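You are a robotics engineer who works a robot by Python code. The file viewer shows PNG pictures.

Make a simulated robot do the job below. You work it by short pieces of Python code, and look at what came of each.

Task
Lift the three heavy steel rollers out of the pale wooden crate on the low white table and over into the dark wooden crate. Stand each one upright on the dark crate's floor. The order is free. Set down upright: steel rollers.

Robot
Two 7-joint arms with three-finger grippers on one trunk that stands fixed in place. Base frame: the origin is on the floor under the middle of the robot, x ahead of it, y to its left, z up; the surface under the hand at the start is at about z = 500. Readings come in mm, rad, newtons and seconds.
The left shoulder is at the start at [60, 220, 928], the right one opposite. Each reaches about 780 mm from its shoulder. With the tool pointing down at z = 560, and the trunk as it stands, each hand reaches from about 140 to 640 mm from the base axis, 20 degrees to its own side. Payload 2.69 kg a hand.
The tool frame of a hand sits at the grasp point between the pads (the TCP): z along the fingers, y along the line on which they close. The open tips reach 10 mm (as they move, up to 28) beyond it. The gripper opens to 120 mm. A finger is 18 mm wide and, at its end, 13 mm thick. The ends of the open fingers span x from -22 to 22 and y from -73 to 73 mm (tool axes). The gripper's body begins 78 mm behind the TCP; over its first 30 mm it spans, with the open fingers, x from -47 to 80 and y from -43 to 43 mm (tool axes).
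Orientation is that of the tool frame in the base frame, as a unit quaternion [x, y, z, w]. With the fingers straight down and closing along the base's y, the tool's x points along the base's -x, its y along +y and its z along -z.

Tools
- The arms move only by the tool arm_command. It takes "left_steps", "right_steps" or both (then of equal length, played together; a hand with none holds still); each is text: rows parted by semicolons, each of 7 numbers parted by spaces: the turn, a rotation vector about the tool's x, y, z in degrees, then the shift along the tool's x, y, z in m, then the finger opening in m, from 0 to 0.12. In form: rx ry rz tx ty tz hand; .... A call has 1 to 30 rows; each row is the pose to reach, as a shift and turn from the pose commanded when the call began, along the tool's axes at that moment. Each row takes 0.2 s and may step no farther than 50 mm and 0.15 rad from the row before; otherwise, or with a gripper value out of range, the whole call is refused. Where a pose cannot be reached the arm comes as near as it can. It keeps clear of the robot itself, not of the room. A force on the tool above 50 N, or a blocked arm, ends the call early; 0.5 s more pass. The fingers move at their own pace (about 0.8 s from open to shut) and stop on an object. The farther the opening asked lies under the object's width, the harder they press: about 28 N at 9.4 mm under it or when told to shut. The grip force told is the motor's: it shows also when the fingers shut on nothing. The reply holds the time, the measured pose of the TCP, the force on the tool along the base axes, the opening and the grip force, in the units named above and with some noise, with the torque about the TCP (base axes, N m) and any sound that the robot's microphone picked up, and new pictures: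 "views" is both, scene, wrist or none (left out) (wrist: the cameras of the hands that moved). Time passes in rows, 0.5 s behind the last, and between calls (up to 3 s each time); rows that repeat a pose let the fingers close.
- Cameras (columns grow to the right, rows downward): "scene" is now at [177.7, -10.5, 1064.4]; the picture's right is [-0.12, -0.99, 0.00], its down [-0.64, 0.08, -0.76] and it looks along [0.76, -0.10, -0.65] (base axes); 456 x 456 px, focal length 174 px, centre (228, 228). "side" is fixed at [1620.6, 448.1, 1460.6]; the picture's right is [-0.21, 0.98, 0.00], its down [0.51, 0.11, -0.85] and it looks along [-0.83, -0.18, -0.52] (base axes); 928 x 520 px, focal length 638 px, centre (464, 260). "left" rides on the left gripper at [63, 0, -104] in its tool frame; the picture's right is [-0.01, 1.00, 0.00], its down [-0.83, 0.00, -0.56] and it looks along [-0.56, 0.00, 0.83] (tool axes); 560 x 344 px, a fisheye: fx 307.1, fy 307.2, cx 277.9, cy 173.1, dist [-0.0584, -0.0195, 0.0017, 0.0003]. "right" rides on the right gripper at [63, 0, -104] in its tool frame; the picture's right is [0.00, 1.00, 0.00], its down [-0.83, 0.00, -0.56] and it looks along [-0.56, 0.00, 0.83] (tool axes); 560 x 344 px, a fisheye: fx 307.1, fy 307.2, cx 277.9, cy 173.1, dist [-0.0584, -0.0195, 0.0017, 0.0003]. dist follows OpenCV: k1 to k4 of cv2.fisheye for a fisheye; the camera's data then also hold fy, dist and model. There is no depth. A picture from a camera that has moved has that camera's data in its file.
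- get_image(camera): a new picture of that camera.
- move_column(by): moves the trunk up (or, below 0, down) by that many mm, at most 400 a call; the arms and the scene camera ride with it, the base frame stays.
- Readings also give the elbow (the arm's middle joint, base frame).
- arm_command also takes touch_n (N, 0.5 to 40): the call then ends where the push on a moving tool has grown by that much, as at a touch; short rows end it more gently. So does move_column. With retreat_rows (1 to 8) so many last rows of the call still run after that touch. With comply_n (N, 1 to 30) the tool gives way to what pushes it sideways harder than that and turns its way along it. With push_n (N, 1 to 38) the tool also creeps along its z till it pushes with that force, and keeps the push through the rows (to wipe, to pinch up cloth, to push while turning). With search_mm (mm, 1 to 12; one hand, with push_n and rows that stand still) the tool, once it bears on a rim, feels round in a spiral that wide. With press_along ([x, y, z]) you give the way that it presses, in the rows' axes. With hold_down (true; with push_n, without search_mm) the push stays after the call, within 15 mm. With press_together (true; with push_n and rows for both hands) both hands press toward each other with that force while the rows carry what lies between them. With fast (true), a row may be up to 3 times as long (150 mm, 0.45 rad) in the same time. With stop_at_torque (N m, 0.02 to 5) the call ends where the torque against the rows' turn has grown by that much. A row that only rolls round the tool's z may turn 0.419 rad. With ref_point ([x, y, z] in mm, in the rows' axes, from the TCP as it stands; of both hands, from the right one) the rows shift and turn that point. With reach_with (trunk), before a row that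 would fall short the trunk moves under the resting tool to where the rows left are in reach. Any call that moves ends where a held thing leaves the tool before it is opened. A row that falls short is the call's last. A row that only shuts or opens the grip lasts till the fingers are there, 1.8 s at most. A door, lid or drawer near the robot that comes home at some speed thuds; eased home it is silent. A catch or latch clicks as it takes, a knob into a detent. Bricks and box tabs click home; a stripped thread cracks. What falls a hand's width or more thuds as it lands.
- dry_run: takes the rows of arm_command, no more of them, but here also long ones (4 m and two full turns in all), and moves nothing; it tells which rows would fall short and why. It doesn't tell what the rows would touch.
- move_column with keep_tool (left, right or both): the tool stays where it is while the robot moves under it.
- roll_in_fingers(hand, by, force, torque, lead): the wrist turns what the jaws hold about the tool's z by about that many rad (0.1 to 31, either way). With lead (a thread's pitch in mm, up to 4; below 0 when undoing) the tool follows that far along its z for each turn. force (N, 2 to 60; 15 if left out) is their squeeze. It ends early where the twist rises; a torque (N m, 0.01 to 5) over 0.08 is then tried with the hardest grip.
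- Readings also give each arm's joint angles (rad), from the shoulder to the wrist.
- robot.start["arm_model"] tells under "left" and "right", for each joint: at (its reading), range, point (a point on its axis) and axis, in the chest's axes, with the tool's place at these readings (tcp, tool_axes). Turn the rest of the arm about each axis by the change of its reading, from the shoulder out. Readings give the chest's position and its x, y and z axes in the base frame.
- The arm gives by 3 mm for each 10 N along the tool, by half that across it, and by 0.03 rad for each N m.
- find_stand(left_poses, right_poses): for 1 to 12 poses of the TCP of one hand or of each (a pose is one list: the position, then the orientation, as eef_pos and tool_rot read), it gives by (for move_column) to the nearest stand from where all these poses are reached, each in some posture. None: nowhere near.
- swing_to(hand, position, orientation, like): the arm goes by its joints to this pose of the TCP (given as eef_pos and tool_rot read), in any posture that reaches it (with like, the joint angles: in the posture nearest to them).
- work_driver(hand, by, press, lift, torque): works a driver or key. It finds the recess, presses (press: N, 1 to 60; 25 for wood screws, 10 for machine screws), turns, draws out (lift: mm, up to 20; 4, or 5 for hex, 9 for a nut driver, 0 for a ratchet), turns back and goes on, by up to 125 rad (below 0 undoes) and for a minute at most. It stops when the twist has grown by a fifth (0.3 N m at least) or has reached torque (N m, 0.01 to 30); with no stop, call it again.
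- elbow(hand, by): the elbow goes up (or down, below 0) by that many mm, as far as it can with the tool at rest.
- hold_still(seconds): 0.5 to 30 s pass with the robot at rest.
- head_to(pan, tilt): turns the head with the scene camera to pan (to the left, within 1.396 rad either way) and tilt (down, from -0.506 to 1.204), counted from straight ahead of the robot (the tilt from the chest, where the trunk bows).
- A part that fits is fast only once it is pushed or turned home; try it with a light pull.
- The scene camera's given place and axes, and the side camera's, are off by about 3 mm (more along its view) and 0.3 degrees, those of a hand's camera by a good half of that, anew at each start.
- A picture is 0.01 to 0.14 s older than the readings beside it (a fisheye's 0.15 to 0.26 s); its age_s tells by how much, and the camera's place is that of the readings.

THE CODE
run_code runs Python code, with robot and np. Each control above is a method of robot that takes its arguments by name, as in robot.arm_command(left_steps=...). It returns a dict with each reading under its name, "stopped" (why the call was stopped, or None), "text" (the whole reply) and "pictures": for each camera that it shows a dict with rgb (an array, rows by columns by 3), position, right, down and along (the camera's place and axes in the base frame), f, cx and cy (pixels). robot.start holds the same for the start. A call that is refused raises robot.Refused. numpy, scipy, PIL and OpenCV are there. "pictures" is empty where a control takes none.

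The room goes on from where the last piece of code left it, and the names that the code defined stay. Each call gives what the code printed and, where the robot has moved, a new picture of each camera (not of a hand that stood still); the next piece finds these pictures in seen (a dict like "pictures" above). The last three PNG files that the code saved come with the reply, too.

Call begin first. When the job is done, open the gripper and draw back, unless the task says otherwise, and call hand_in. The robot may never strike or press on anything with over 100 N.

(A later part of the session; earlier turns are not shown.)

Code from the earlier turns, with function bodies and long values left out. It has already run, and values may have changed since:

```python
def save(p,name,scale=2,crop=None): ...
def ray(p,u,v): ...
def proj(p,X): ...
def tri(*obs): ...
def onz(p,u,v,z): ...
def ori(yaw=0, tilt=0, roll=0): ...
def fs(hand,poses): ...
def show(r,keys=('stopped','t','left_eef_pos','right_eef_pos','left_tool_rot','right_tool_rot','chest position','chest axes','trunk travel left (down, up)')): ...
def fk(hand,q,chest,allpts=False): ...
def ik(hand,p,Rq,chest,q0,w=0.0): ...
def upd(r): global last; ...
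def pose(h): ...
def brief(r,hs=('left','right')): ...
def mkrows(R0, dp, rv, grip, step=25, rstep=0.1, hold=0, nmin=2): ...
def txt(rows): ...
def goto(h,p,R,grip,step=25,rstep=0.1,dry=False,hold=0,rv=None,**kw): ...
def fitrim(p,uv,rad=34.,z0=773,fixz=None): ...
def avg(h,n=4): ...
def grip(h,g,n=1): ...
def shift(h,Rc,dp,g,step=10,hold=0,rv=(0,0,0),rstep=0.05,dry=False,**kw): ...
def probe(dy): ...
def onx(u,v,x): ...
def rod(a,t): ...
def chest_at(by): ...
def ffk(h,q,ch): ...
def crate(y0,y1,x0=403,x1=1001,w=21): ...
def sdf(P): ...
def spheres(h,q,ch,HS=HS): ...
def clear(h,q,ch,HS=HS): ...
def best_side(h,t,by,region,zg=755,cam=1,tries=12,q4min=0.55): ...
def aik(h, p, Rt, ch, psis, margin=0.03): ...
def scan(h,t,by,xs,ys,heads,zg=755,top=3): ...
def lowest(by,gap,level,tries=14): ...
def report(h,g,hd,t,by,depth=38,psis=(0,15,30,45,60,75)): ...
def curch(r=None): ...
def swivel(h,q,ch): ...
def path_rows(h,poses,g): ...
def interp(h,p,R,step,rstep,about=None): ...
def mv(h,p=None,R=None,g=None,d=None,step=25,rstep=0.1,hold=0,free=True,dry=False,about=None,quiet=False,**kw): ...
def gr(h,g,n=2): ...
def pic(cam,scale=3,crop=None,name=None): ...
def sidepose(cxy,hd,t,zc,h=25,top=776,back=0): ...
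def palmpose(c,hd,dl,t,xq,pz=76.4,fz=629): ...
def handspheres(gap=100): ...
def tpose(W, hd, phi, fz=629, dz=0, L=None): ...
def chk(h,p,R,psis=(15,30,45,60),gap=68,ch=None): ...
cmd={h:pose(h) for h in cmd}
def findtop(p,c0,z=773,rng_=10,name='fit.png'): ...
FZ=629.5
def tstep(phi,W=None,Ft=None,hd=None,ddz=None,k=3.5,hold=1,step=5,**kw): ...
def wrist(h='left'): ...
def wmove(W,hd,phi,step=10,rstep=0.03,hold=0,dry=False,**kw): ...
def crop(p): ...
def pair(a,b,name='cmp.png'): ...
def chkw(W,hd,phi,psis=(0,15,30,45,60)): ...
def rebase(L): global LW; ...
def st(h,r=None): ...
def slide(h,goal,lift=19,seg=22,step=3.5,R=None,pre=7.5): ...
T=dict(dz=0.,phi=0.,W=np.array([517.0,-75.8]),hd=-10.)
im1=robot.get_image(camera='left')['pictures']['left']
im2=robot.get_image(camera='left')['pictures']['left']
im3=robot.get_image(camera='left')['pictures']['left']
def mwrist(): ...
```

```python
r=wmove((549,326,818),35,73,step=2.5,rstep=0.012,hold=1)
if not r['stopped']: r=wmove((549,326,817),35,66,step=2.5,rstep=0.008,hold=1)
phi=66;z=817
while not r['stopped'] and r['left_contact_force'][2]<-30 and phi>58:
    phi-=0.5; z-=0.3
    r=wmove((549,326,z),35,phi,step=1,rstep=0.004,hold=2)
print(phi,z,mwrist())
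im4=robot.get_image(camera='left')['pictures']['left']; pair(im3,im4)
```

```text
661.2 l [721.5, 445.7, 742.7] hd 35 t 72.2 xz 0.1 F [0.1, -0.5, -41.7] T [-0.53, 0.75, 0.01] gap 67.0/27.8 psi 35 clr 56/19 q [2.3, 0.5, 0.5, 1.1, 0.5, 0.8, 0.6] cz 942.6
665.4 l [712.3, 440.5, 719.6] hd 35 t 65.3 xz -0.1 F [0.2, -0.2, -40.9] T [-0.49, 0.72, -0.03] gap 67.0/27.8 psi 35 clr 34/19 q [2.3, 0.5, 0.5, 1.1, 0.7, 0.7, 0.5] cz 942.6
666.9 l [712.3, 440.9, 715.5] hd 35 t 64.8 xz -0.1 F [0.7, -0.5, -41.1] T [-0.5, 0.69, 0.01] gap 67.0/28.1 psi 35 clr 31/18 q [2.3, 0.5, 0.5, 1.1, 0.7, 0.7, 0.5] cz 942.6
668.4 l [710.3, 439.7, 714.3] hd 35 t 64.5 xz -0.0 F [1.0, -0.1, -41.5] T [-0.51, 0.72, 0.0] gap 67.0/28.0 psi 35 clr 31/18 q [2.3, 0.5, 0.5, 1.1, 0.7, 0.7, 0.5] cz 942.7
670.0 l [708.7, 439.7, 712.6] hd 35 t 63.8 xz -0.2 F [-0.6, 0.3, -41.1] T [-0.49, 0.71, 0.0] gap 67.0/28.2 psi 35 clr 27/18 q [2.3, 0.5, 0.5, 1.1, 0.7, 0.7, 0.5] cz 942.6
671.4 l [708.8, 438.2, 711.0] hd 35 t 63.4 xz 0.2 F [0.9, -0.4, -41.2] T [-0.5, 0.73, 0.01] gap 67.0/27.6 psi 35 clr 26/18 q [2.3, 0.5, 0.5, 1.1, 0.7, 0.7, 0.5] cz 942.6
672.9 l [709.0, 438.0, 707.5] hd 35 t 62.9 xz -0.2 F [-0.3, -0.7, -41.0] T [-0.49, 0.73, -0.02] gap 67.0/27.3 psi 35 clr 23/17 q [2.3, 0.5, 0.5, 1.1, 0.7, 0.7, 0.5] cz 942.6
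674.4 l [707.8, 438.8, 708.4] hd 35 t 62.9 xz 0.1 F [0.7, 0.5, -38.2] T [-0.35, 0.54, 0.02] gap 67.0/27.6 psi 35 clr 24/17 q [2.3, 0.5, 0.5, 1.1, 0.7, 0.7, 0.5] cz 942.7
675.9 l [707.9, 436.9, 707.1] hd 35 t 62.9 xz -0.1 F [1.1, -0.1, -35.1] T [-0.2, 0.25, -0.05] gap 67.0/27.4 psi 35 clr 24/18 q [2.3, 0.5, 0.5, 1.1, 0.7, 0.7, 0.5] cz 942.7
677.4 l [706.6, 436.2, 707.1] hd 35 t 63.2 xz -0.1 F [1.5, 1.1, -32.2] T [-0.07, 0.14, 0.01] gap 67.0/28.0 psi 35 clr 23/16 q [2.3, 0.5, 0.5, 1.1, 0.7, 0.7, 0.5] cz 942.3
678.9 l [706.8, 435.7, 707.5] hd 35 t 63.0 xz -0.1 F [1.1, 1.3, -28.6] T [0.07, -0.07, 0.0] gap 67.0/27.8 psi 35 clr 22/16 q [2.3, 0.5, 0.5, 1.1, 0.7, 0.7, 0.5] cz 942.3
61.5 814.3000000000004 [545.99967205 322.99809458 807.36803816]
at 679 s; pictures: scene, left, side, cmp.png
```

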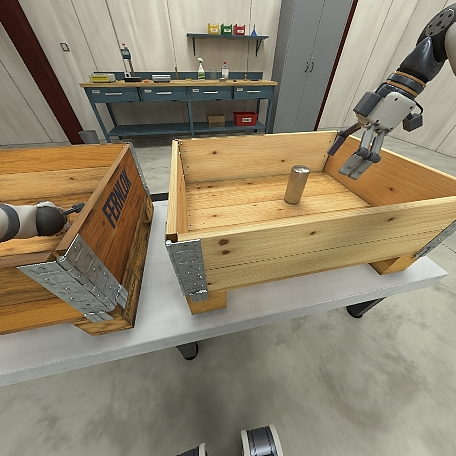

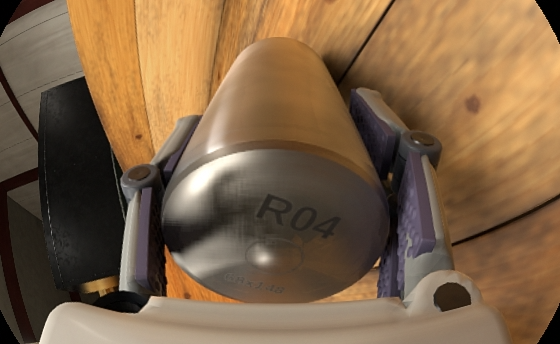

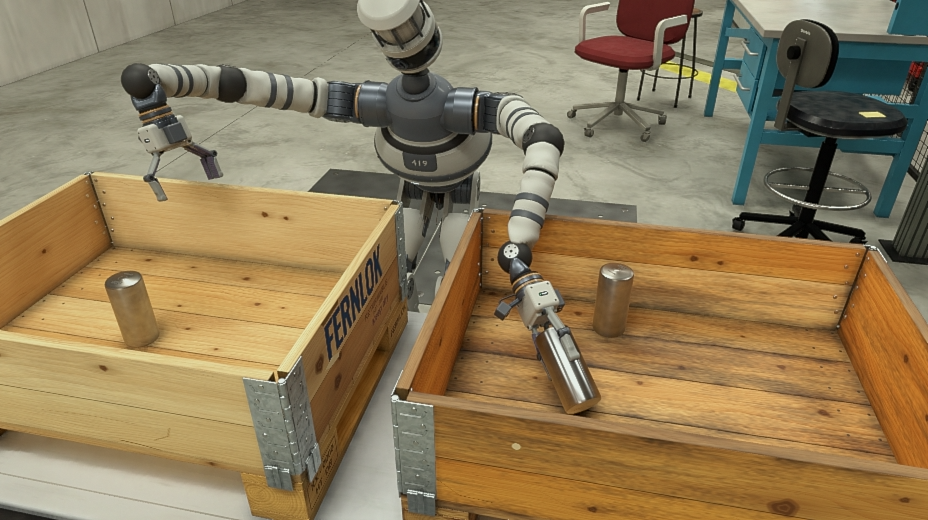

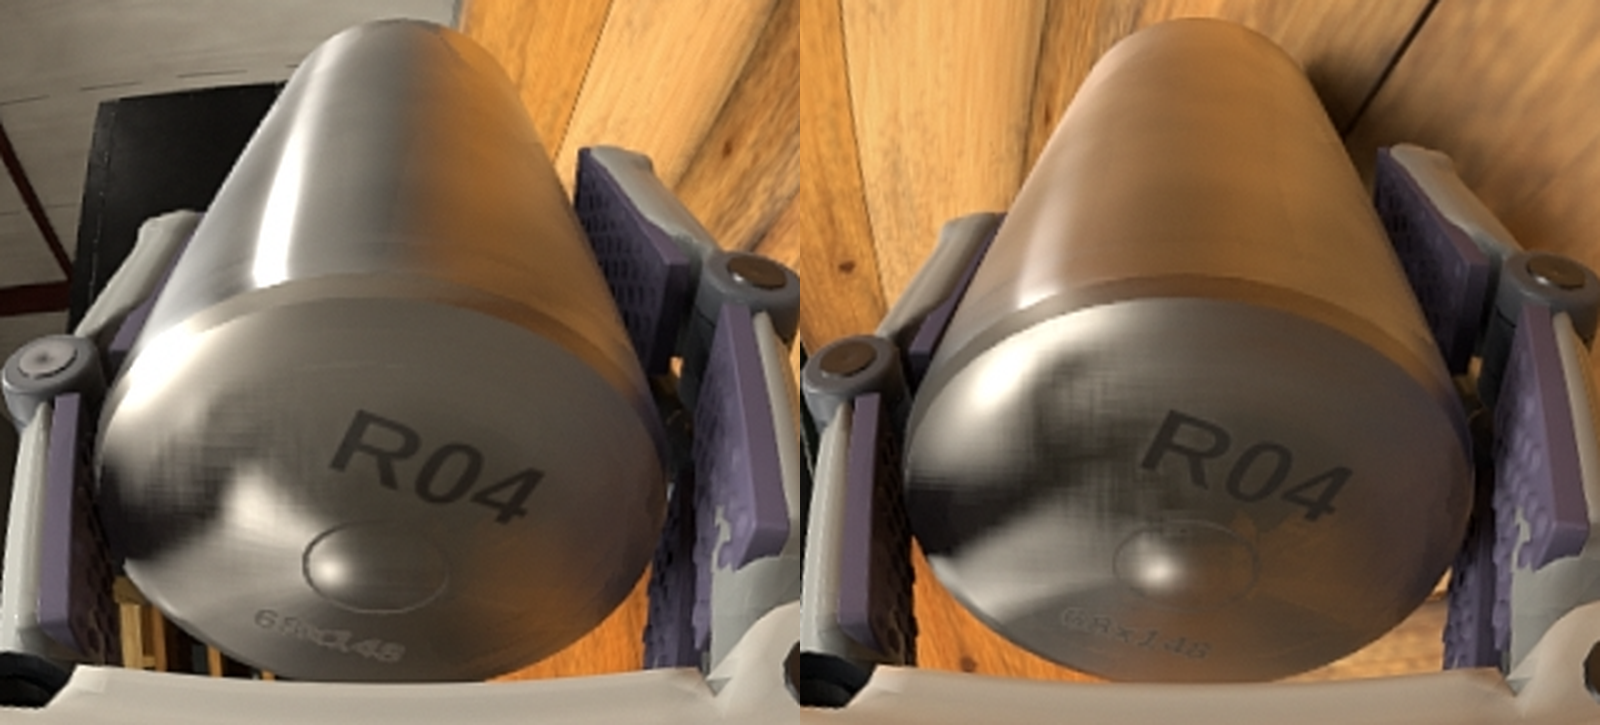

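```python
LW=99.
T['phi']=61.5;T['hd']=35.;T['W']=wrist()[:2]; T['dz']=cmd['left'][0][2]-tpose(T['W'],35,61.5,FZ,0)[0][2]; print(T)
W0=T['W'].copy(); W1=np.array([560.,360.])
ok=True
for phi in (59,56,52,48,44,40,36,32):
    r=tstep(phi,Ft=np.interp(phi,[30,45,60],[17,21,24]))
    if r['stopped'] or np.linalg.norm(r['left_contact_force'][:2])>14: print('halt'); ok=False; break
```

```text
{'dz': np.float64(3.4422431312625577), 'phi': 61.5, 'W': array([549., 326.]), 'hd': 35.0}
phi 59 dz 2.1 | 680.4 l [703.0, 435.1, 710.0] hd 35 t 60.3 xz 0.1 F [2.3, 1.9, -28.7] T [0.11, -0.23, -0.04] gap 67.0/27.9 psi 36 clr 25/23 q [2.3, 0.5, 0.5, 1.1, 0.8, 0.7, 0.4] cz 942.3
phi 56 dz 0.5 | 681.9 l [698.5, 430.1, 712.8] hd 35 t 57.9 xz 0.0 F [2.9, 1.4, -26.5] T [0.2, -0.3, 0.04] gap 67.0/28.1 psi 36 clr 29/31 q [2.4, 0.5, 0.5, 1.1, 0.9, 0.7, 0.4] cz 942.3
phi 52 dz -0.7 | 683.3 l [690.5, 426.1, 716.8] hd 35 t 54.5 xz -0.0 F [2.8, 2.0, -24.0] T [0.34, -0.31, 0.03] gap 67.0/28.0 psi 37 clr 34/41 q [2.4, 0.5, 0.5, 1.1, 1.0, 0.7, 0.3] cz 943.3
phi 48 dz -1.4 | 685.1 l [683.0, 420.6, 721.3] hd 35 t 50.8 xz -0.1 F [3.6, 3.6, -21.6] T [0.47, -0.56, 0.07] gap 67.0/27.7 psi 38 clr 38/50 q [2.4, 0.5, 0.5, 1.2, 1.1, 0.7, 0.2] cz 943.3
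phi 44 dz -1.6 | 686.7 l [675.4, 414.9, 724.0] hd 35 t 47.2 xz 0.1 F [3.8, 2.8, -21.5] T [0.64, -0.88, -0.02] gap 67.0/27.4 psi 39 clr 43/60 q [2.5, 0.5, 0.5, 1.2, 1.2, 0.7, 0.0] cz 943.3
phi 40 dz -2.1 | 688.1 l [666.9, 407.2, 728.5] hd 35 t 43.2 xz -0.0 F [4.4, 4.6, -18.8] T [0.62, -0.74, 0.01] gap 67.0/28.2 psi 41 clr 48/69 q [2.5, 0.6, 0.6, 1.2, 1.3, 0.7, -0.1] cz 943.4
phi 36 dz -2.2 | 689.9 l [654.3, 400.7, 732.0] hd 35 t 38.9 xz 0.1 F [3.9, 2.4, -16.9] T [0.49, -0.76, 0.01] gap 67.0/28.0 psi 44 clr 48/78 q [2.5, 0.6, 0.6, 1.2, 1.5, 0.8, -0.2] cz 943.4
phi 32 dz -2.0 | 691.5 l [644.6, 393.4, 734.4] hd 35 t 35.2 xz -0.0 F [4.3, 2.3, -17.3] T [0.34, -0.57, -0.01] gap 67.0/28.0 psi 46 clr 44/85 q [2.5, 0.6, 0.6, 1.2, 1.5, 0.8, -0.3] cz 943.4
at 692 s; pictures: scene, left, side
```

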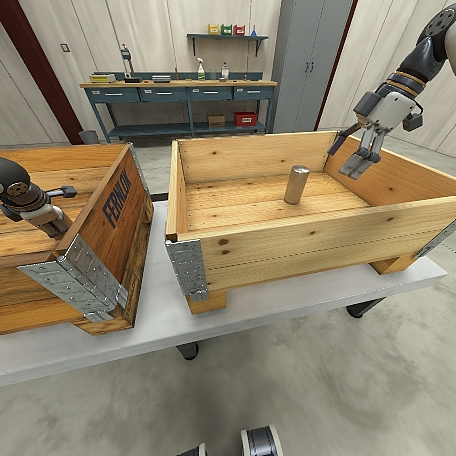

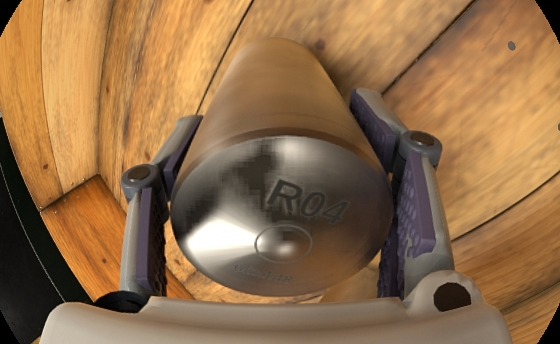

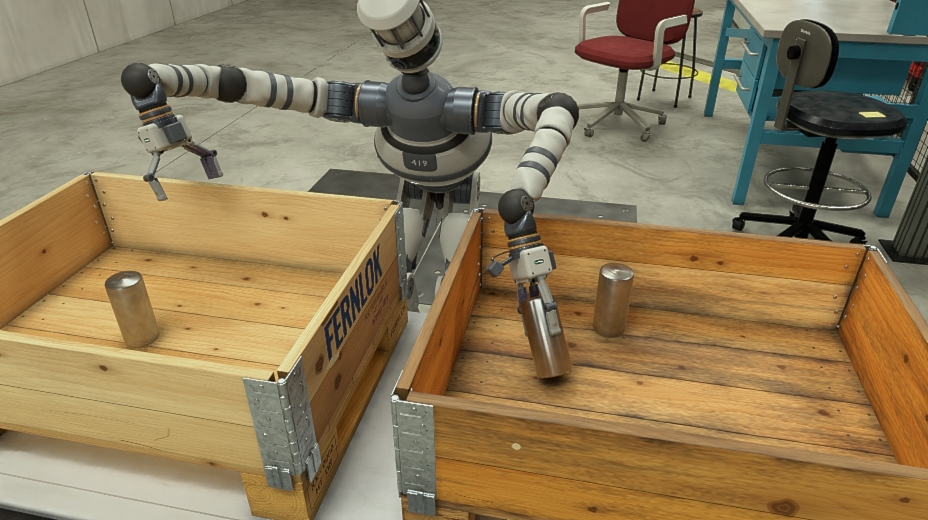

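```python
W0=T['W'].copy(); W1=np.array([562.,368.])
for phi in (28,24,20,16,12,8,4,0):
    r=tstep(phi,W=W0+(W1-W0)*(32-phi)/32,Ft=15.5)
    if r['stopped'] or np.linalg.norm(r['left_contact_force'][:2])>14: print('halt'); ok=False; break
```

```text
phi 28 dz -2.5 | 693.0 l [636.4, 391.8, 737.1] hd 35 t 31.3 xz 0.3 F [8.3, 3.6, -15.9] T [0.34, -0.78, -0.05] gap 67.0/27.5 psi 48 clr 46/93 q [2.5, 0.6, 0.6, 1.2, 1.6, 0.9, -0.4] cz 943.4
phi 24 dz -2.6 | 694.5 l [626.7, 388.0, 738.7] hd 34 t 27.4 xz 0.4 F [6.4, 1.6, -14.0] T [0.19, -0.78, -0.03] gap 67.0/27.5 psi 50 clr 48/98 q [2.5, 0.6, 0.7, 1.2, 1.7, 0.9, -0.4] cz 942.4
phi 20 dz -2.2 | 696.1 l [615.2, 385.7, 739.9] hd 34 t 23.1 xz 0.4 F [5.0, 2.4, -12.8] T [0.17, -0.5, 0.03] gap 67.0/27.6 psi 52 clr 51/103 q [2.5, 0.6, 0.7, 1.2, 1.8, 1.0, -0.5] cz 942.4
phi 16 dz -1.4 | 697.6 l [607.7, 383.3, 741.4] hd 34 t 19.3 xz 0.4 F [7.8, 3.9, -11.6] T [0.29, -0.77, 0.01] gap 67.0/28.2 psi 54 clr 53/108 q [2.5, 0.7, 0.7, 1.1, 1.8, 1.0, -0.6] cz 942.4
phi 12 dz -0.3 | 699.1 l [595.0, 379.4, 740.8] hd 33 t 14.4 xz 0.5 F [4.7, 3.1, -15.5] T [0.04, -0.2, 0.02] gap 67.0/27.5 psi 55 clr 56/110 q [2.5, 0.7, 0.8, 1.1, 1.9, 1.1, -0.7] cz 942.4
phi 8 dz -0.3 | 700.6 l [586.3, 377.6, 740.8] hd 34 t 10.8 xz 0.2 F [8.3, 3.9, -13.6] T [0.01, -0.47, 0.02] gap 67.0/27.4 psi 56 clr 57/112 q [2.5, 0.7, 0.8, 1.1, 2.0, 1.2, -0.7] cz 942.4
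phi 4 dz 0.2 | 702.1 l [575.3, 374.1, 739.6] hd 33 t 6.3 xz 0.2 F [5.6, 3.2, -13.7] T [-0.1, -0.12, 0.01] gap 67.0/27.8 psi 57 clr 58/112 q [2.5, 0.7, 0.8, 1.0, 2.0, 1.3, -0.7] cz 942.4
phi 0 dz 0.7 | 703.7 l [564.5, 371.5, 738.4] hd 42 t 1.6 xz -0.2 F [7.4, 1.8, -13.6] T [-0.08, -0.04, 0.07] gap 67.0/27.5 psi 57 clr 60/111 q [2.5, 0.7, 0.8, 1.0, 2.1, 1.3, -0.8] cz 942.4
at 704 s; pictures: scene, left, side
```

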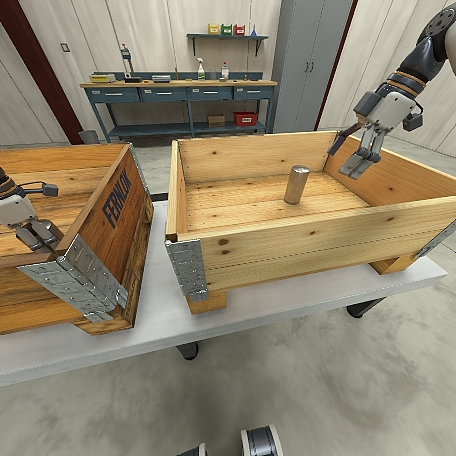

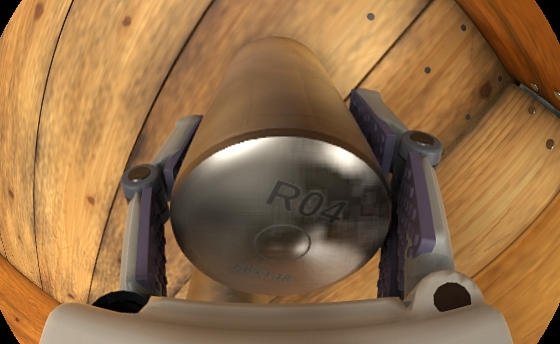

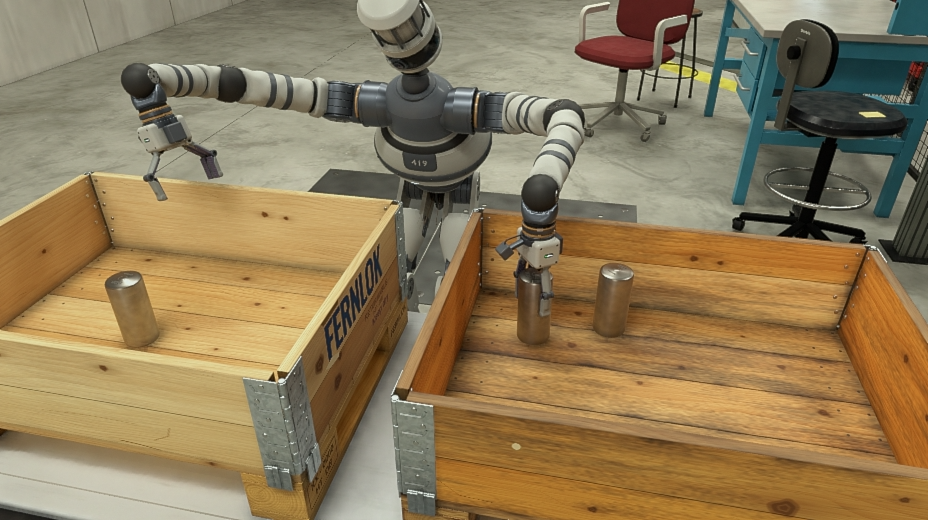

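```python
ok=slide('left',(508,430),pre=1,lift=17)
print(ok)
```

```text
704.5 l [564.3, 371.4, 738.4] hd 38 t 1.9 xz -0.1 F [6.1, 2.5, -14.0] T [-0.05, -0.01, 0.03] gap 67.0/27.6 psi 57 clr 59/110 q [2.5, 0.7, 0.8, 1.0, 2.1, 1.3, -0.8] cz 942.4
706.8 l [548.0, 382.9, 737.1] hd 34 t 1.2 xz 0.0 F [5.4, -4.1, -17.1] T [-0.2, 0.25, 0.08] gap 67.0/28.2 psi 59 clr 67/109 q [2.5, 0.7, 0.8, 1.1, 2.1, 1.3, -0.8] cz 942.4
709.0 l [534.1, 399.1, 738.1] hd 41 t 1.2 xz -0.1 F [4.3, -4.3, -17.1] T [-0.23, 0.19, 0.11] gap 67.0/27.7 psi 60 clr 53/106 q [2.6, 0.8, 0.8, 1.1, 2.0, 1.3, -0.8] cz 942.4
711.2 l [520.6, 413.1, 737.0] hd 25 t 1.3 xz 0.2 F [5.4, -6.2, -18.1] T [-0.32, 0.15, 0.13] gap 67.0/27.7 psi 61 clr 40/104 q [2.6, 0.9, 0.8, 1.2, 2.0, 1.3, -0.8] cz 942.4
713.3 l [508.7, 429.7, 738.5] hd 36 t 1.3 xz -0.0 F [5.3, -7.2, -16.8] T [-0.28, 0.1, 0.11] gap 67.0/27.6 psi 62 clr 27/101 q [2.6, 0.9, 0.8, 1.2, 2.0, 1.3, -0.8] cz 942.4
714.8 l [508.9, 429.5, 738.4] hd 36 t 1.3 xz -0.0 F [5.0, 0.6, -2.3] T [-0.26, 0.34, 0.13] gap 67.0/27.9 psi 62 clr 28/101 q [2.6, 0.9, 0.8, 1.2, 2.0, 1.3, -0.8] cz 942.4
True
at 715 s; pictures: scene, left, side
```

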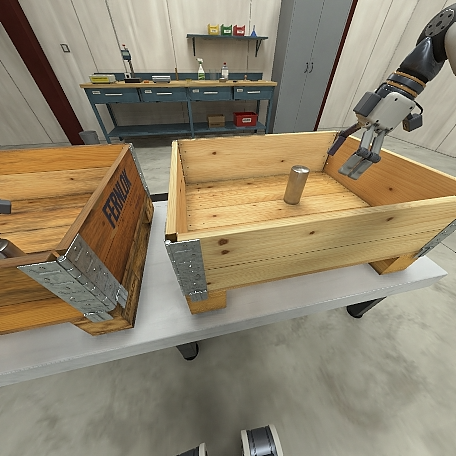

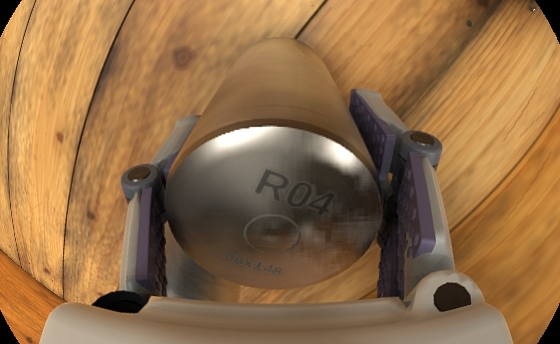

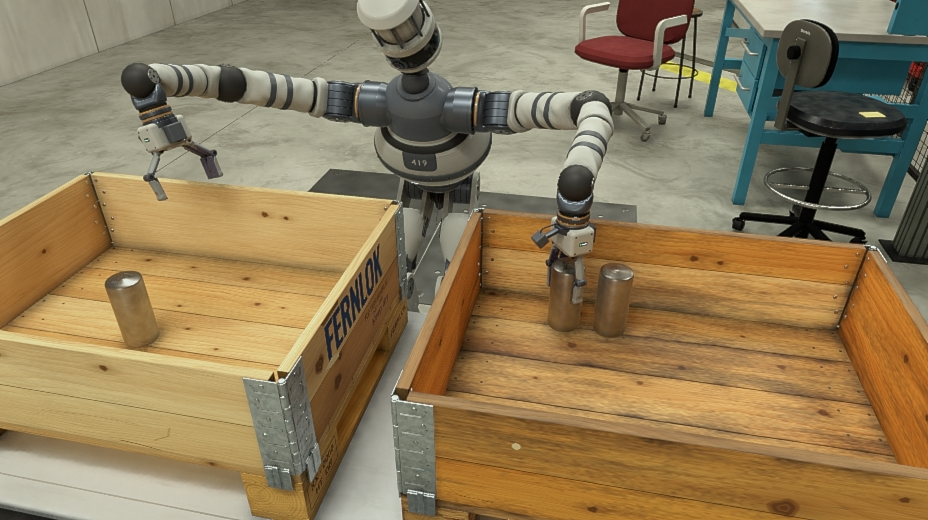

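```python
gr('left',0.086)
mv('left',d=(0,0,40),step=8,touch_n=8)
mv('left',d=(0,0,40),step=10)
mv('left',(530,420,850),ori(35,10,-90),step=15,rstep=0.06)
mv('left',(620,360,930),ori(25,45,-90))
mv('left',(680,280,970),ori(10,65,-90))
p=pic('right',2)
```

```text
716.9 l [507.7, 429.9, 742.6] hd 45 t 1.9 xz -0.3 F [-0.9, -0.8, 0.0] T [0.01, -0.02, 0.06] gap 86.2/0.1 psi 63 clr 19/106 q [2.6, 0.9, 0.8, 1.2, 2.0, 1.3, -0.8] cz 942.4
719.0 l [505.4, 429.6, 764.3] hd 18 t 0.2 xz 0.0 F [-0.1, 0.2, 1.2] T [0.0, 0.01, 0.02] gap 86.2/0.0 psi 64 clr 18/122 q [2.6, 0.9, 0.8, 1.2, 2.0, 1.4, -0.8] cz 942.4
720.5 l [507.5, 430.2, 804.4] hd -27 t 0.1 xz 0.1 F [-0.1, -0.9, -0.8] T [0.0, 0.01, 0.03] gap 86.2/0.0 psi 66 clr 19/157 q [2.7, 0.9, 0.8, 1.1, 2.0, 1.5, -0.9] cz 942.4
722.1 l [529.9, 419.6, 850.5] hd 36 t 10.2 xz -0.1 F [0.3, 0.5, 0.3] T [0.04, 0.03, 0.03] gap 86.2/0.1 psi 69 clr 49/194 q [2.8, 0.9, 0.9, 1.2, 1.9, 1.5, -0.8] cz 945.5
724.2 l [618.3, 360.2, 929.5] hd 25 t 44.9 xz 0.2 F [0.0, 0.9, -0.5] T [-0.01, 0.0, -0.01] gap 86.2/0.1 psi 77 clr 106/202 q [2.7, 0.8, 1.2, 1.5, 1.3, 1.3, -0.5] cz 945.6
726.1 l [680.7, 278.5, 968.7] hd 10 t 64.9 xz 0.0 F [0.1, -0.5, -0.3] T [-0.02, 0.02, 0.03] gap 86.2/0.0 psi 74 clr 82/188 q [2.7, 0.7, 1.2, 1.5, 1.0, 1.0, -0.4] cz 945.6
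at 726 s; pictures: scene, left, side, right.png
```

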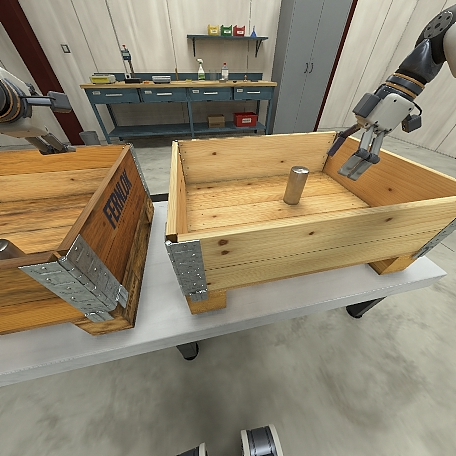

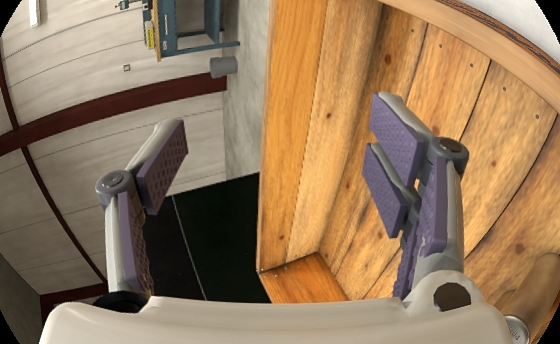

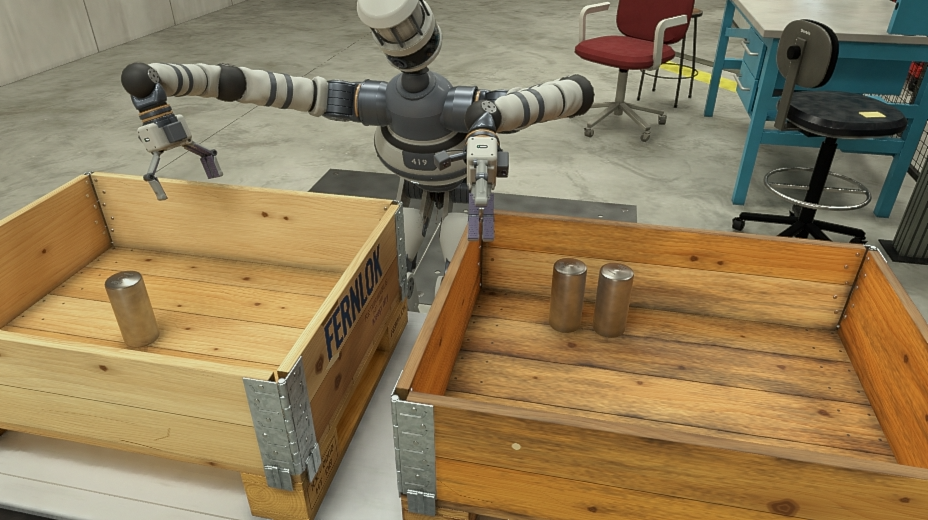

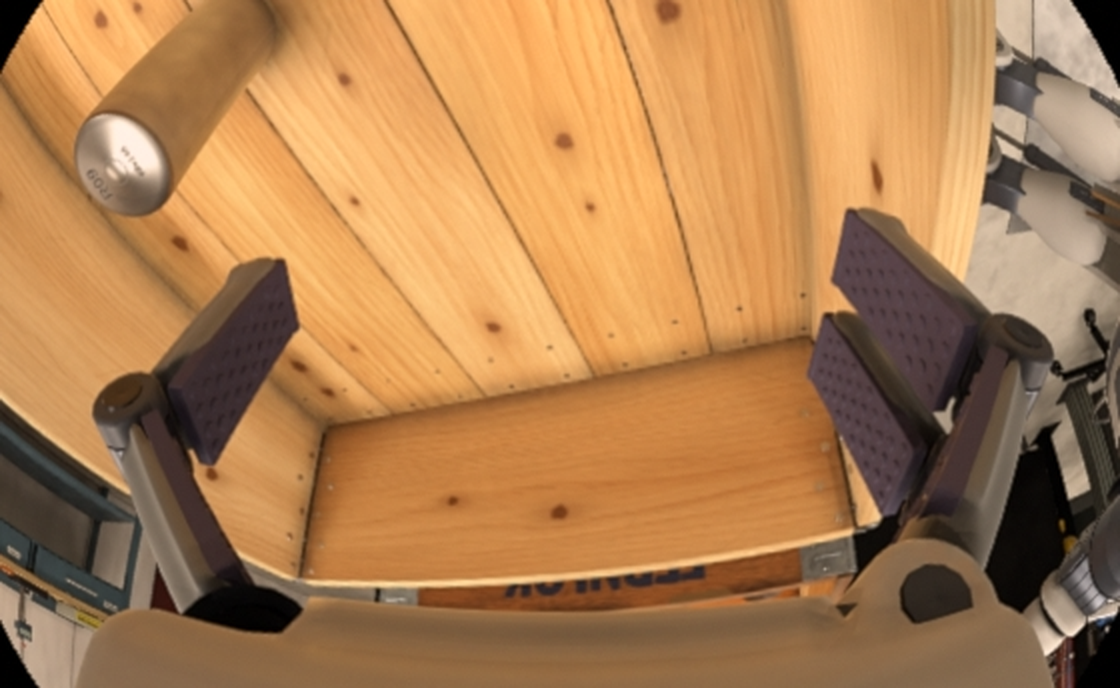

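```python
c9=findtop(p,(741,-417),z=776,rng_=16); 
print([ (j['range'] if isinstance(j,dict) else j) for j in robot.start['arm_model']['right']['joints']] if 'joints' in robot.start['arm_model']['right'] else robot.start['arm_model']['right'])
st('right')
```

```text
top [ 744.5 -418.4] 0.222
{'at': [2.96008, 0.47822, 0.95906, 1.5523, -0.83287, -1.48946, 0.8039], 'range': [[-1.15192, 2.96706], [-0.40143, 2.56563], [-2.56563, 2.56563], [0.03491, 2.51327], [-2.86234, 2.86234], [-2.00713, 2.00713], [-3.00197, 3.00197]], 'point': [[20.0, -154.2, 0.0], [20.0, -220.2, 0.0], [34.0, -260.4, 76.3], [84.6, -333.7, 261.8], [143.5, -285.3, 310.8], [259.7, -154.0, 362.5], [287.8, -154.0, 315.2]], 'axis': [[0.0, -1.0, 0.0], [0.9836, 0.0, -0.1806], [0.1603, -0.4602, 0.8732], [-0.7574, 0.5099, 0.4078], [0.6358, 0.7181, 0.283], [0.6195, -0.6934, 0.368], [0.5106, -0.0001, -0.8598]], 'slides': [False, False, False, False, False, False, False], 'tcp': [372.2, -154.1, 173.0], 'tool_axes': [[-0.8598, -0.0006, -0.5106], [-0.0005, 1.0, -0.0004], [0.5106, -0.0001, -0.8598]]}
726.1 r [535.9, -375.3, 894.9] hd 70 t 20.0 xz -20.0 F [0.0, -0.2, 0.4] T [-0.02, 0.02, -0.03] gap 119.8/0.0 psi 88 clr 54/189 q [2.6, 0.8, 1.3, 0.9, -1.1, -1.7, -1.2] cz 945.6
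at 726 s; pictures: fit.png
```

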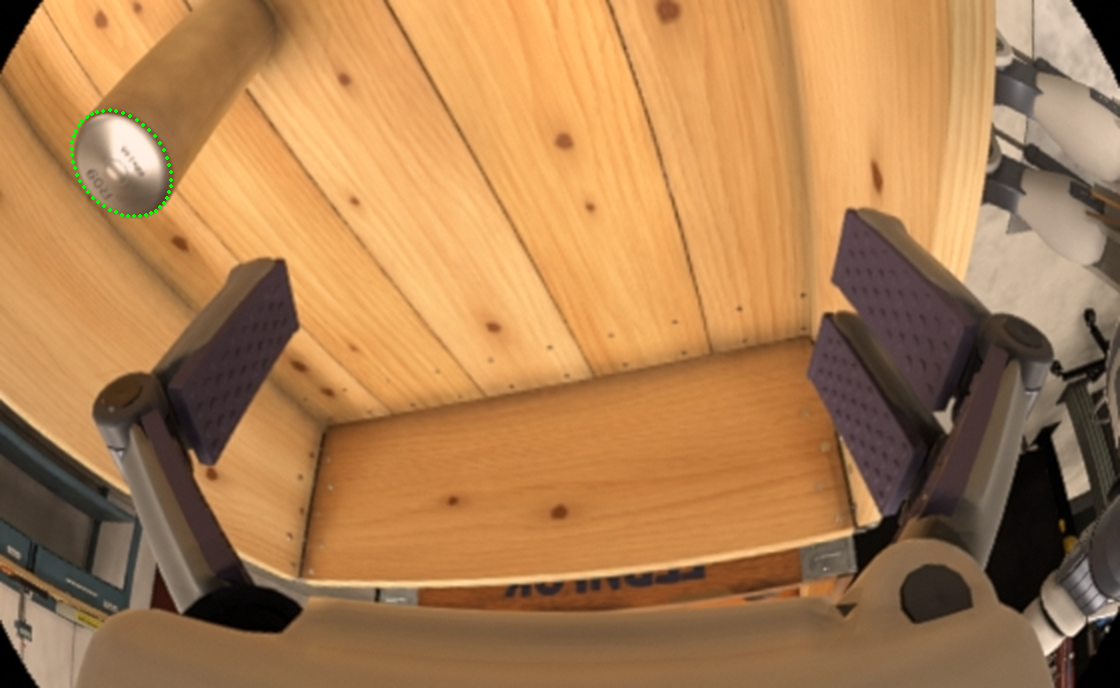

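```python
def opts(cxy,hd,t,roll,h=28,zc=0,psis=(20,40,60,80),ch=None,gap=68):
    R=ori(hd,t,roll); p=np.array([cxy[0],cxy[1],776-h])+zc*R.as_matrix()[:,2]
    return chk('right',p,R,psis,gap,ch)
print(curch()[0], np.degrees(np.arctan2(curch()[1][0,2],curch()[1][2,2])))
for t in (35,40,45,50):
    for roll in (180,0):
        print('t',t,'roll',roll)
        for o in opts((743,-418),-17,t,roll): print('    ',o)
print('slide ends')
for cxy,hd in (((670,-370),-14),((600,-320),-10),((570,-300),-8)):
    for t in (40,45):
        print(cxy,t)
        for o in opts(cxy,hd,t,180,psis=(20,40,60)): print('    ',o)
for cxy in ((600,-320),(590,-300),(570,-300)):
    print('vert',cxy,chk('right',(cxy[0],cxy[1],730),ori(0,0,-90),(40,70)),chk('right',(cxy[0],cxy[1],800),ori(0,0,-90),(40,70)))
```

```text
[ 42.1  -1.1 945.6] 30.005689565550096
t 35 roll 180
t 35 roll 0
t 40 roll 180
t 40 roll 0
t 45 roll 180
     (20, 86, 78, [2.28, 0.35, 0.29, 0.5, -0.54, -0.49, -2.91])
     (40, 86, 71, [2.24, 0.43, 0.65, 0.5, -0.99, -0.55, -2.78])
     (60, 86, 60, [2.17, 0.48, 1.01, 0.5, -1.37, -0.64, -2.72])
     (80, 86, 46, [2.08, 0.51, 1.4, 0.5, -1.72, -0.73, -2.72])
t 45 roll 0
     (20, 86, 78, [2.28, 0.35, 0.29, 0.5, -0.54, -0.49, 0.23])
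     (40, 86, 71, [2.24, 0.43, 0.65, 0.5, -0.99, -0.55, 0.36])
     (60, 86, 60, [2.17, 0.48, 1.01, 0.5, -1.37, -0.64, 0.42])
     (80, 86, 46, [2.08, 0.51, 1.4, 0.5, -1.72, -0.73, 0.43])
t 50 roll 180
     (20, 87, 77, [2.35, 0.38, 0.26, 0.71, -0.81, -0.3, -2.63])
     (40, 87, 68, [2.3, 0.49, 0.61, 0.71, -1.3, -0.41, -2.45])
     (60, 87, 55, [2.2, 0.57, 0.99, 0.71, -1.65, -0.53, -2.43])
     (80, 87, 37, [2.07, 0.61, 1.39, 0.71, -1.94, -0.66, -2.48])
t 50 roll 0
     (20, 87, 77, [2.35, 0.38, 0.26, 0.71, -0.81, -0.3, 0.51])
     (40, 87, 68, [2.3, 0.49, 0.61, 0.71, -1.3, -0.41, 0.69])
     (60, 87, 55, [2.2, 0.57, 0.99, 0.71, -1.65, -0.53, 0.72])
     (80, 87, 37, [2.07, 0.61, 1.39, 0.71, -1.94, -0.66, 0.67])
slide ends
(670, -370) 40
     (20, 86, 94, [2.66, 0.4, 0.16, 1.25, -1.06, -0.3, -2.33])
     (40, 86, 88, [2.59, 0.58, 0.49, 1.25, -1.49, -0.5, -2.18])
     (60, 86, 76, [2.44, 0.74, 0.87, 1.25, -1.75, -0.71, -2.19])
(670, -370) 45
     (20, 85, 78, [2.68, 0.41, 0.15, 1.34, -1.64, -0.23, -1.77])
     (40, 85, 73, [2.61, 0.61, 0.47, 1.34, -1.81, -0.45, -1.87])
     (60, 85, 63, [2.44, 0.77, 0.85, 1.34, -1.96, -0.67, -2.0])
(600, -320) 40
     (20, 48, 57, [2.88, 0.38, 0.11, 1.72, -1.96, -0.27, -1.41])
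     (40, 48, 57, [2.81, 0.63, 0.39, 1.72, -1.94, -0.53, -1.67])
     (60, 48, 57, [2.62, 0.85, 0.75, 1.72, -2.01, -0.78, -1.85])
(600, -320) 45
     (20, 33, 40, [2.88, 0.39, 0.1, 1.79, -2.44, -0.34, -0.95])
     (40, 33, 40, [2.81, 0.65, 0.37, 1.79, -2.23, -0.55, -1.41])
     (60, 33, 40, [2.62, 0.87, 0.73, 1.79, -2.22, -0.77, -1.68])
(570, -300) 40
     (40, 21, 49, [2.88, 0.64, 0.36, 1.88, -2.08, -0.56, -1.52])
     (60, 21, 49, [2.69, 0.88, 0.71, 1.88, -2.09, -0.81, -1.75])
(570, -300) 45
     (40, 11, 36, [2.87, 0.66, 0.34, 1.95, -2.35, -0.6, -1.28])
     (60, 11, 36, [2.68, 0.9, 0.69, 1.95, -2.29, -0.82, -1.59])
vert (600, -320) [(40, 73, 113, [2.37, 0.37, 0.62, 0.64, -0.72, -1.35, -1.54]), (70, 73, 89, [2.24, 0.46, 1.18, 0.64, -1.23, -1.49, -1.44])] [(40, 118, 145, [2.45, 0.33, 0.62, 0.51, -0.69, -1.52, -1.58]), (70, 118, 126, [2.35, 0.41, 1.17, 0.51, -1.2, -1.63, -1.5])]
vert (590, -300) [(40, 73, 120, [2.44, 0.39, 0.61, 0.82, -0.74, -1.28, -1.44]), (70, 73, 95, [2.27, 0.51, 1.17, 0.82, -1.24, -1.45, -1.32])] [(40, 108, 165, [2.54, 0.36, 0.6, 0.73, -0.7, -1.43, -1.47]), (70, 108, 136, [2.39, 0.47, 1.16, 0.73, -1.19, -1.59, -1.36])]
vert (570, -300) [(40, 73, 122, [2.53, 0.45, 0.57, 1.02, -0.76, -1.2, -1.37]), (70, 73, 98, [2.32, 0.61, 1.14, 1.02, -1.25, -1.42, -1.22])] [(40, 88, 174, [2.65, 0.42, 0.56, 0.95, -0.71, -1.35, -1.4]), (70, 88, 148, [2.45, 0.57, 1.13, 0.95, -1.19, -1.55, -1.26])]
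at 726 s; pictures: none, as the robot has not moved
```

```python
R9=ori(-17,48,180)
print(mv('right',(660,-395,885),R9,g=0.1,dry=True)[:400])
mv('right',(660,-395,885),R9,g=0.1)
mv('right',(735,-416,825),R9,step=15,hold=2)
p=robot.get_image(camera='right')['pictures']['right']; c9=findtop(p,(744,-418),z=774,rng_=14)
```

```text
every row is in reach
730.9 r [659.1, -394.1, 884.8] hd -17 t 48.1 xz 48.1 F [-0.5, -0.1, 0.0] T [0.04, 0.04, -0.03] gap 99.7/0.1 psi 76 clr 153/158 q [2.6, 0.9, 1.1, 1.4, -1.9, -1.0, -2.2] cz 942.7
733.2 r [735.1, -414.6, 823.4] hd -17 t 48.2 xz 48.2 F [-0.4, -0.1, 0.5] T [0.01, -0.02, 0.03] gap 99.7/0.1 psi 70 clr 163/107 q [2.3, 0.6, 1.1, 0.8, -1.7, -0.8, -2.5] cz 942.7
top [ 744.3 -417.7] 0.241
at 733 s; pictures: scene, right, side, fit.png
```

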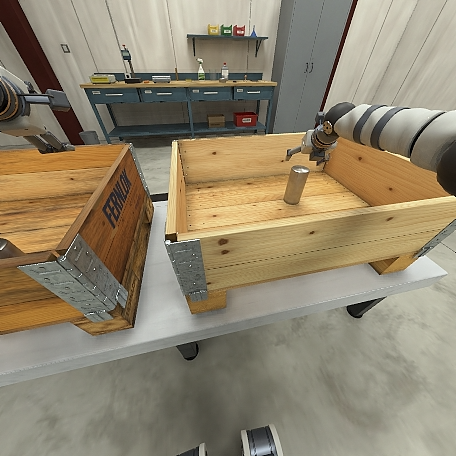

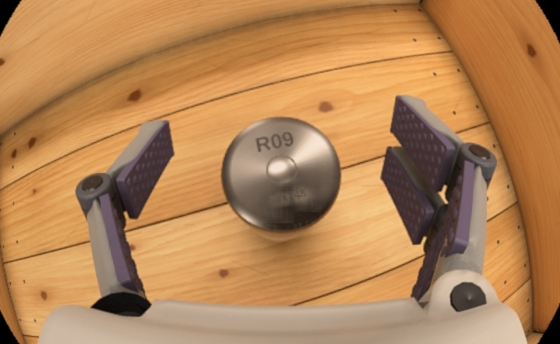

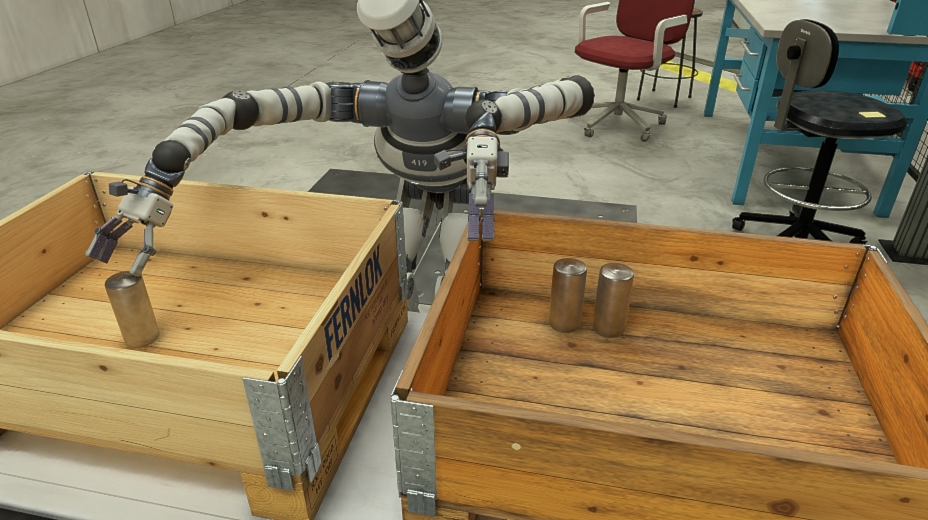

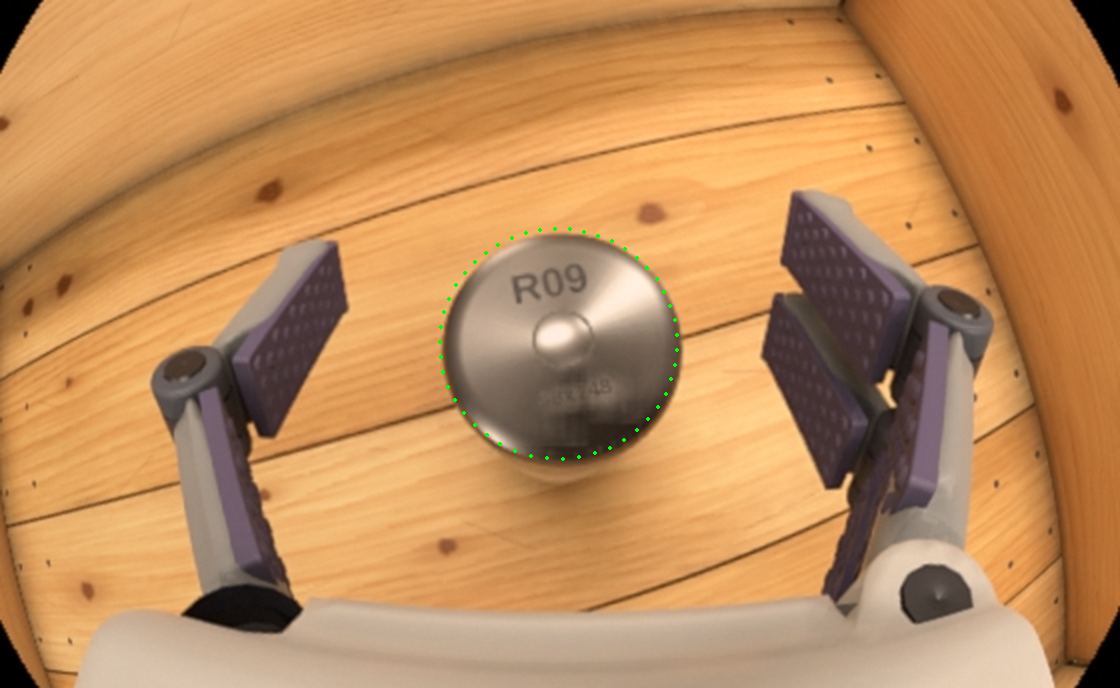

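```python
tg=np.array([743.3,-418.0])
print(mv('right',(*tg,742),R9,step=10,dry=True)[:300])
mv('right',(*tg,805),R9,step=8,hold=1)
mv('right',(*tg,742),R9,step=10,touch_n=6)
mv('right',(*tg,742),R9,step=3,hold=2)
```

```text
every row is in reach
734.5 r [742.0, -418.3, 805.9] hd -17 t 48.2 xz 48.2 F [0.2, 0.2, -0.9] T [0.02, 0.0, 0.0] gap 99.7/0.1 psi 70 clr 144/92 q [2.3, 0.6, 1.1, 0.7, -1.6, -0.7, -2.6] cz 942.7
737.7 r [742.8, -418.4, 741.6] hd -17 t 48.1 xz 48.1 F [-0.1, -0.4, 0.5] T [0.02, -0.02, 0.03] gap 99.7/0.0 psi 71 clr 82/45 q [2.1, 0.6, 1.2, 0.7, -1.7, -0.6, -2.5] cz 942.3
738.7 r [743.7, -418.3, 743.2] hd -17 t 47.8 xz 47.8 F [0.8, 0.6, -0.4] T [0.01, 0.01, -0.03] gap 99.7/0.1 psi 71 clr 82/45 q [2.1, 0.6, 1.2, 0.6, -1.7, -0.6, -2.6] cz 942.3
at 739 s; pictures: scene, right, side
```

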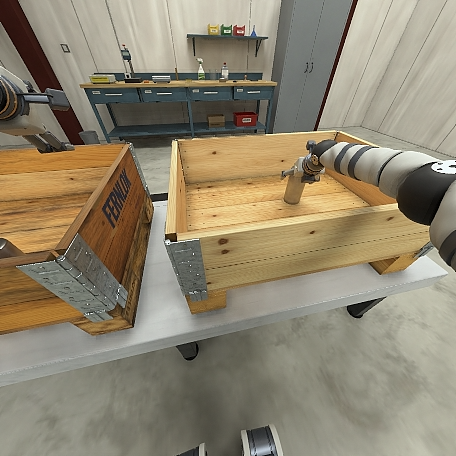

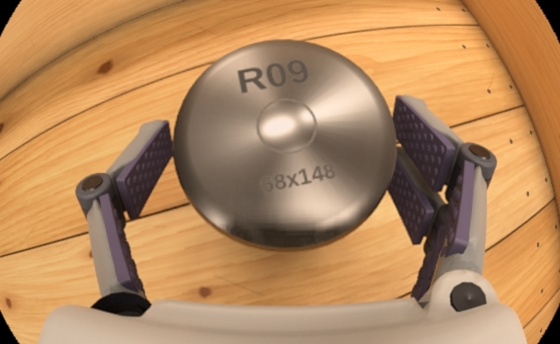

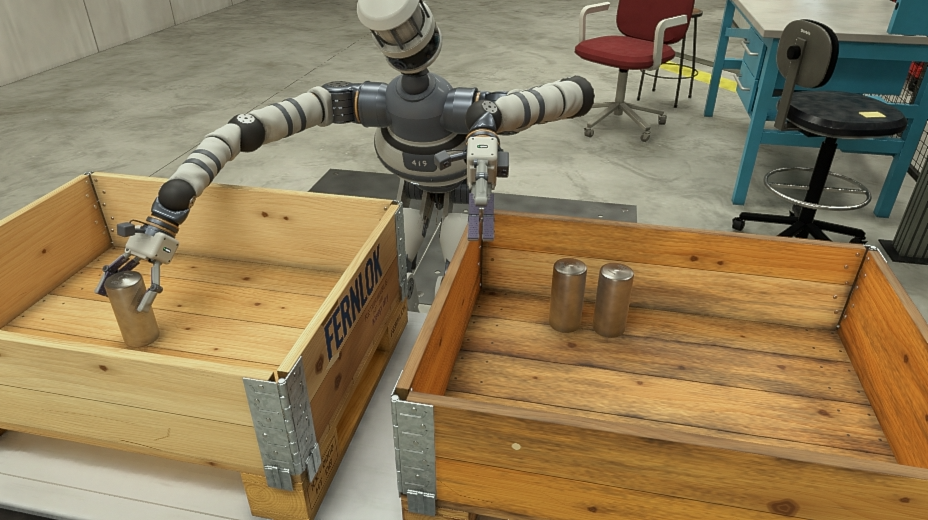

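```python
mv('right',(743.2,-419.2,741),R9,step=3,hold=1)
gr('right',0.0)
ok=slide('right',(712,-398),lift=18,seg=14,step=3,pre=7)
print(ok)
```

```text
739.7 r [742.3, -419.5, 741.4] hd -17 t 47.7 xz 47.7 F [-0.6, -0.7, 0.6] T [0.04, 0.02, 0.02] gap 99.7/0.0 psi 71 clr 81/44 q [2.1, 0.6, 1.2, 0.6, -1.7, -0.6, -2.6] cz 942.3
740.9 r [743.9, -418.4, 742.0] hd -17 t 47.8 xz 47.8 F [0.6, 2.2, 2.6] T [0.01, 0.04, 0.02] gap 66.4/27.6 psi 71 clr 81/44 q [2.1, 0.6, 1.2, 0.6, -1.7, -0.6, -2.6] cz 942.3
742.4 r [744.1, -418.4, 742.2] hd -17 t 47.4 xz 47.4 F [1.0, 1.7, -13.3] T [-0.1, 0.12, 0.05] gap 66.2/27.3 psi 71 clr 80/44 q [2.1, 0.6, 1.2, 0.6, -1.7, -0.6, -2.6] cz 941.0
744.1 r [733.8, -415.1, 742.7] hd -17 t 47.8 xz 47.8 F [6.4, -3.2, -15.0] T [-0.36, 0.03, 0.1] gap 66.2/26.9 psi 69 clr 82/49 q [2.2, 0.6, 1.2, 0.8, -1.8, -0.6, -2.4] cz 942.0
745.8 r [722.4, -406.6, 742.8] hd -17 t 47.5 xz 47.5 F [4.6, -4.2, -16.2] T [-0.29, 0.18, 0.08] gap 66.2/27.1 psi 68 clr 82/52 q [2.2, 0.7, 1.1, 0.9, -1.9, -0.7, -2.3] cz 942.0
747.5 r [712.7, -400.1, 743.4] hd -17 t 47.8 xz 47.8 F [6.9, -4.3, -16.9] T [-0.41, -0.06, 0.1] gap 66.2/27.2 psi 67 clr 83/52 q [2.3, 0.7, 1.1, 1.0, -2.0, -0.7, -2.2] cz 942.0
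749.0 r [712.3, -400.2, 742.3] hd -17 t 47.7 xz 47.7 F [1.0, -2.6, -6.1] T [-0.35, 0.26, 0.06] gap 66.2/27.3 psi 67 clr 81/51 q [2.3, 0.7, 1.1, 1.0, -1.9, -0.7, -2.2] cz 941.6
True
at 749 s; pictures: scene, right, side
```

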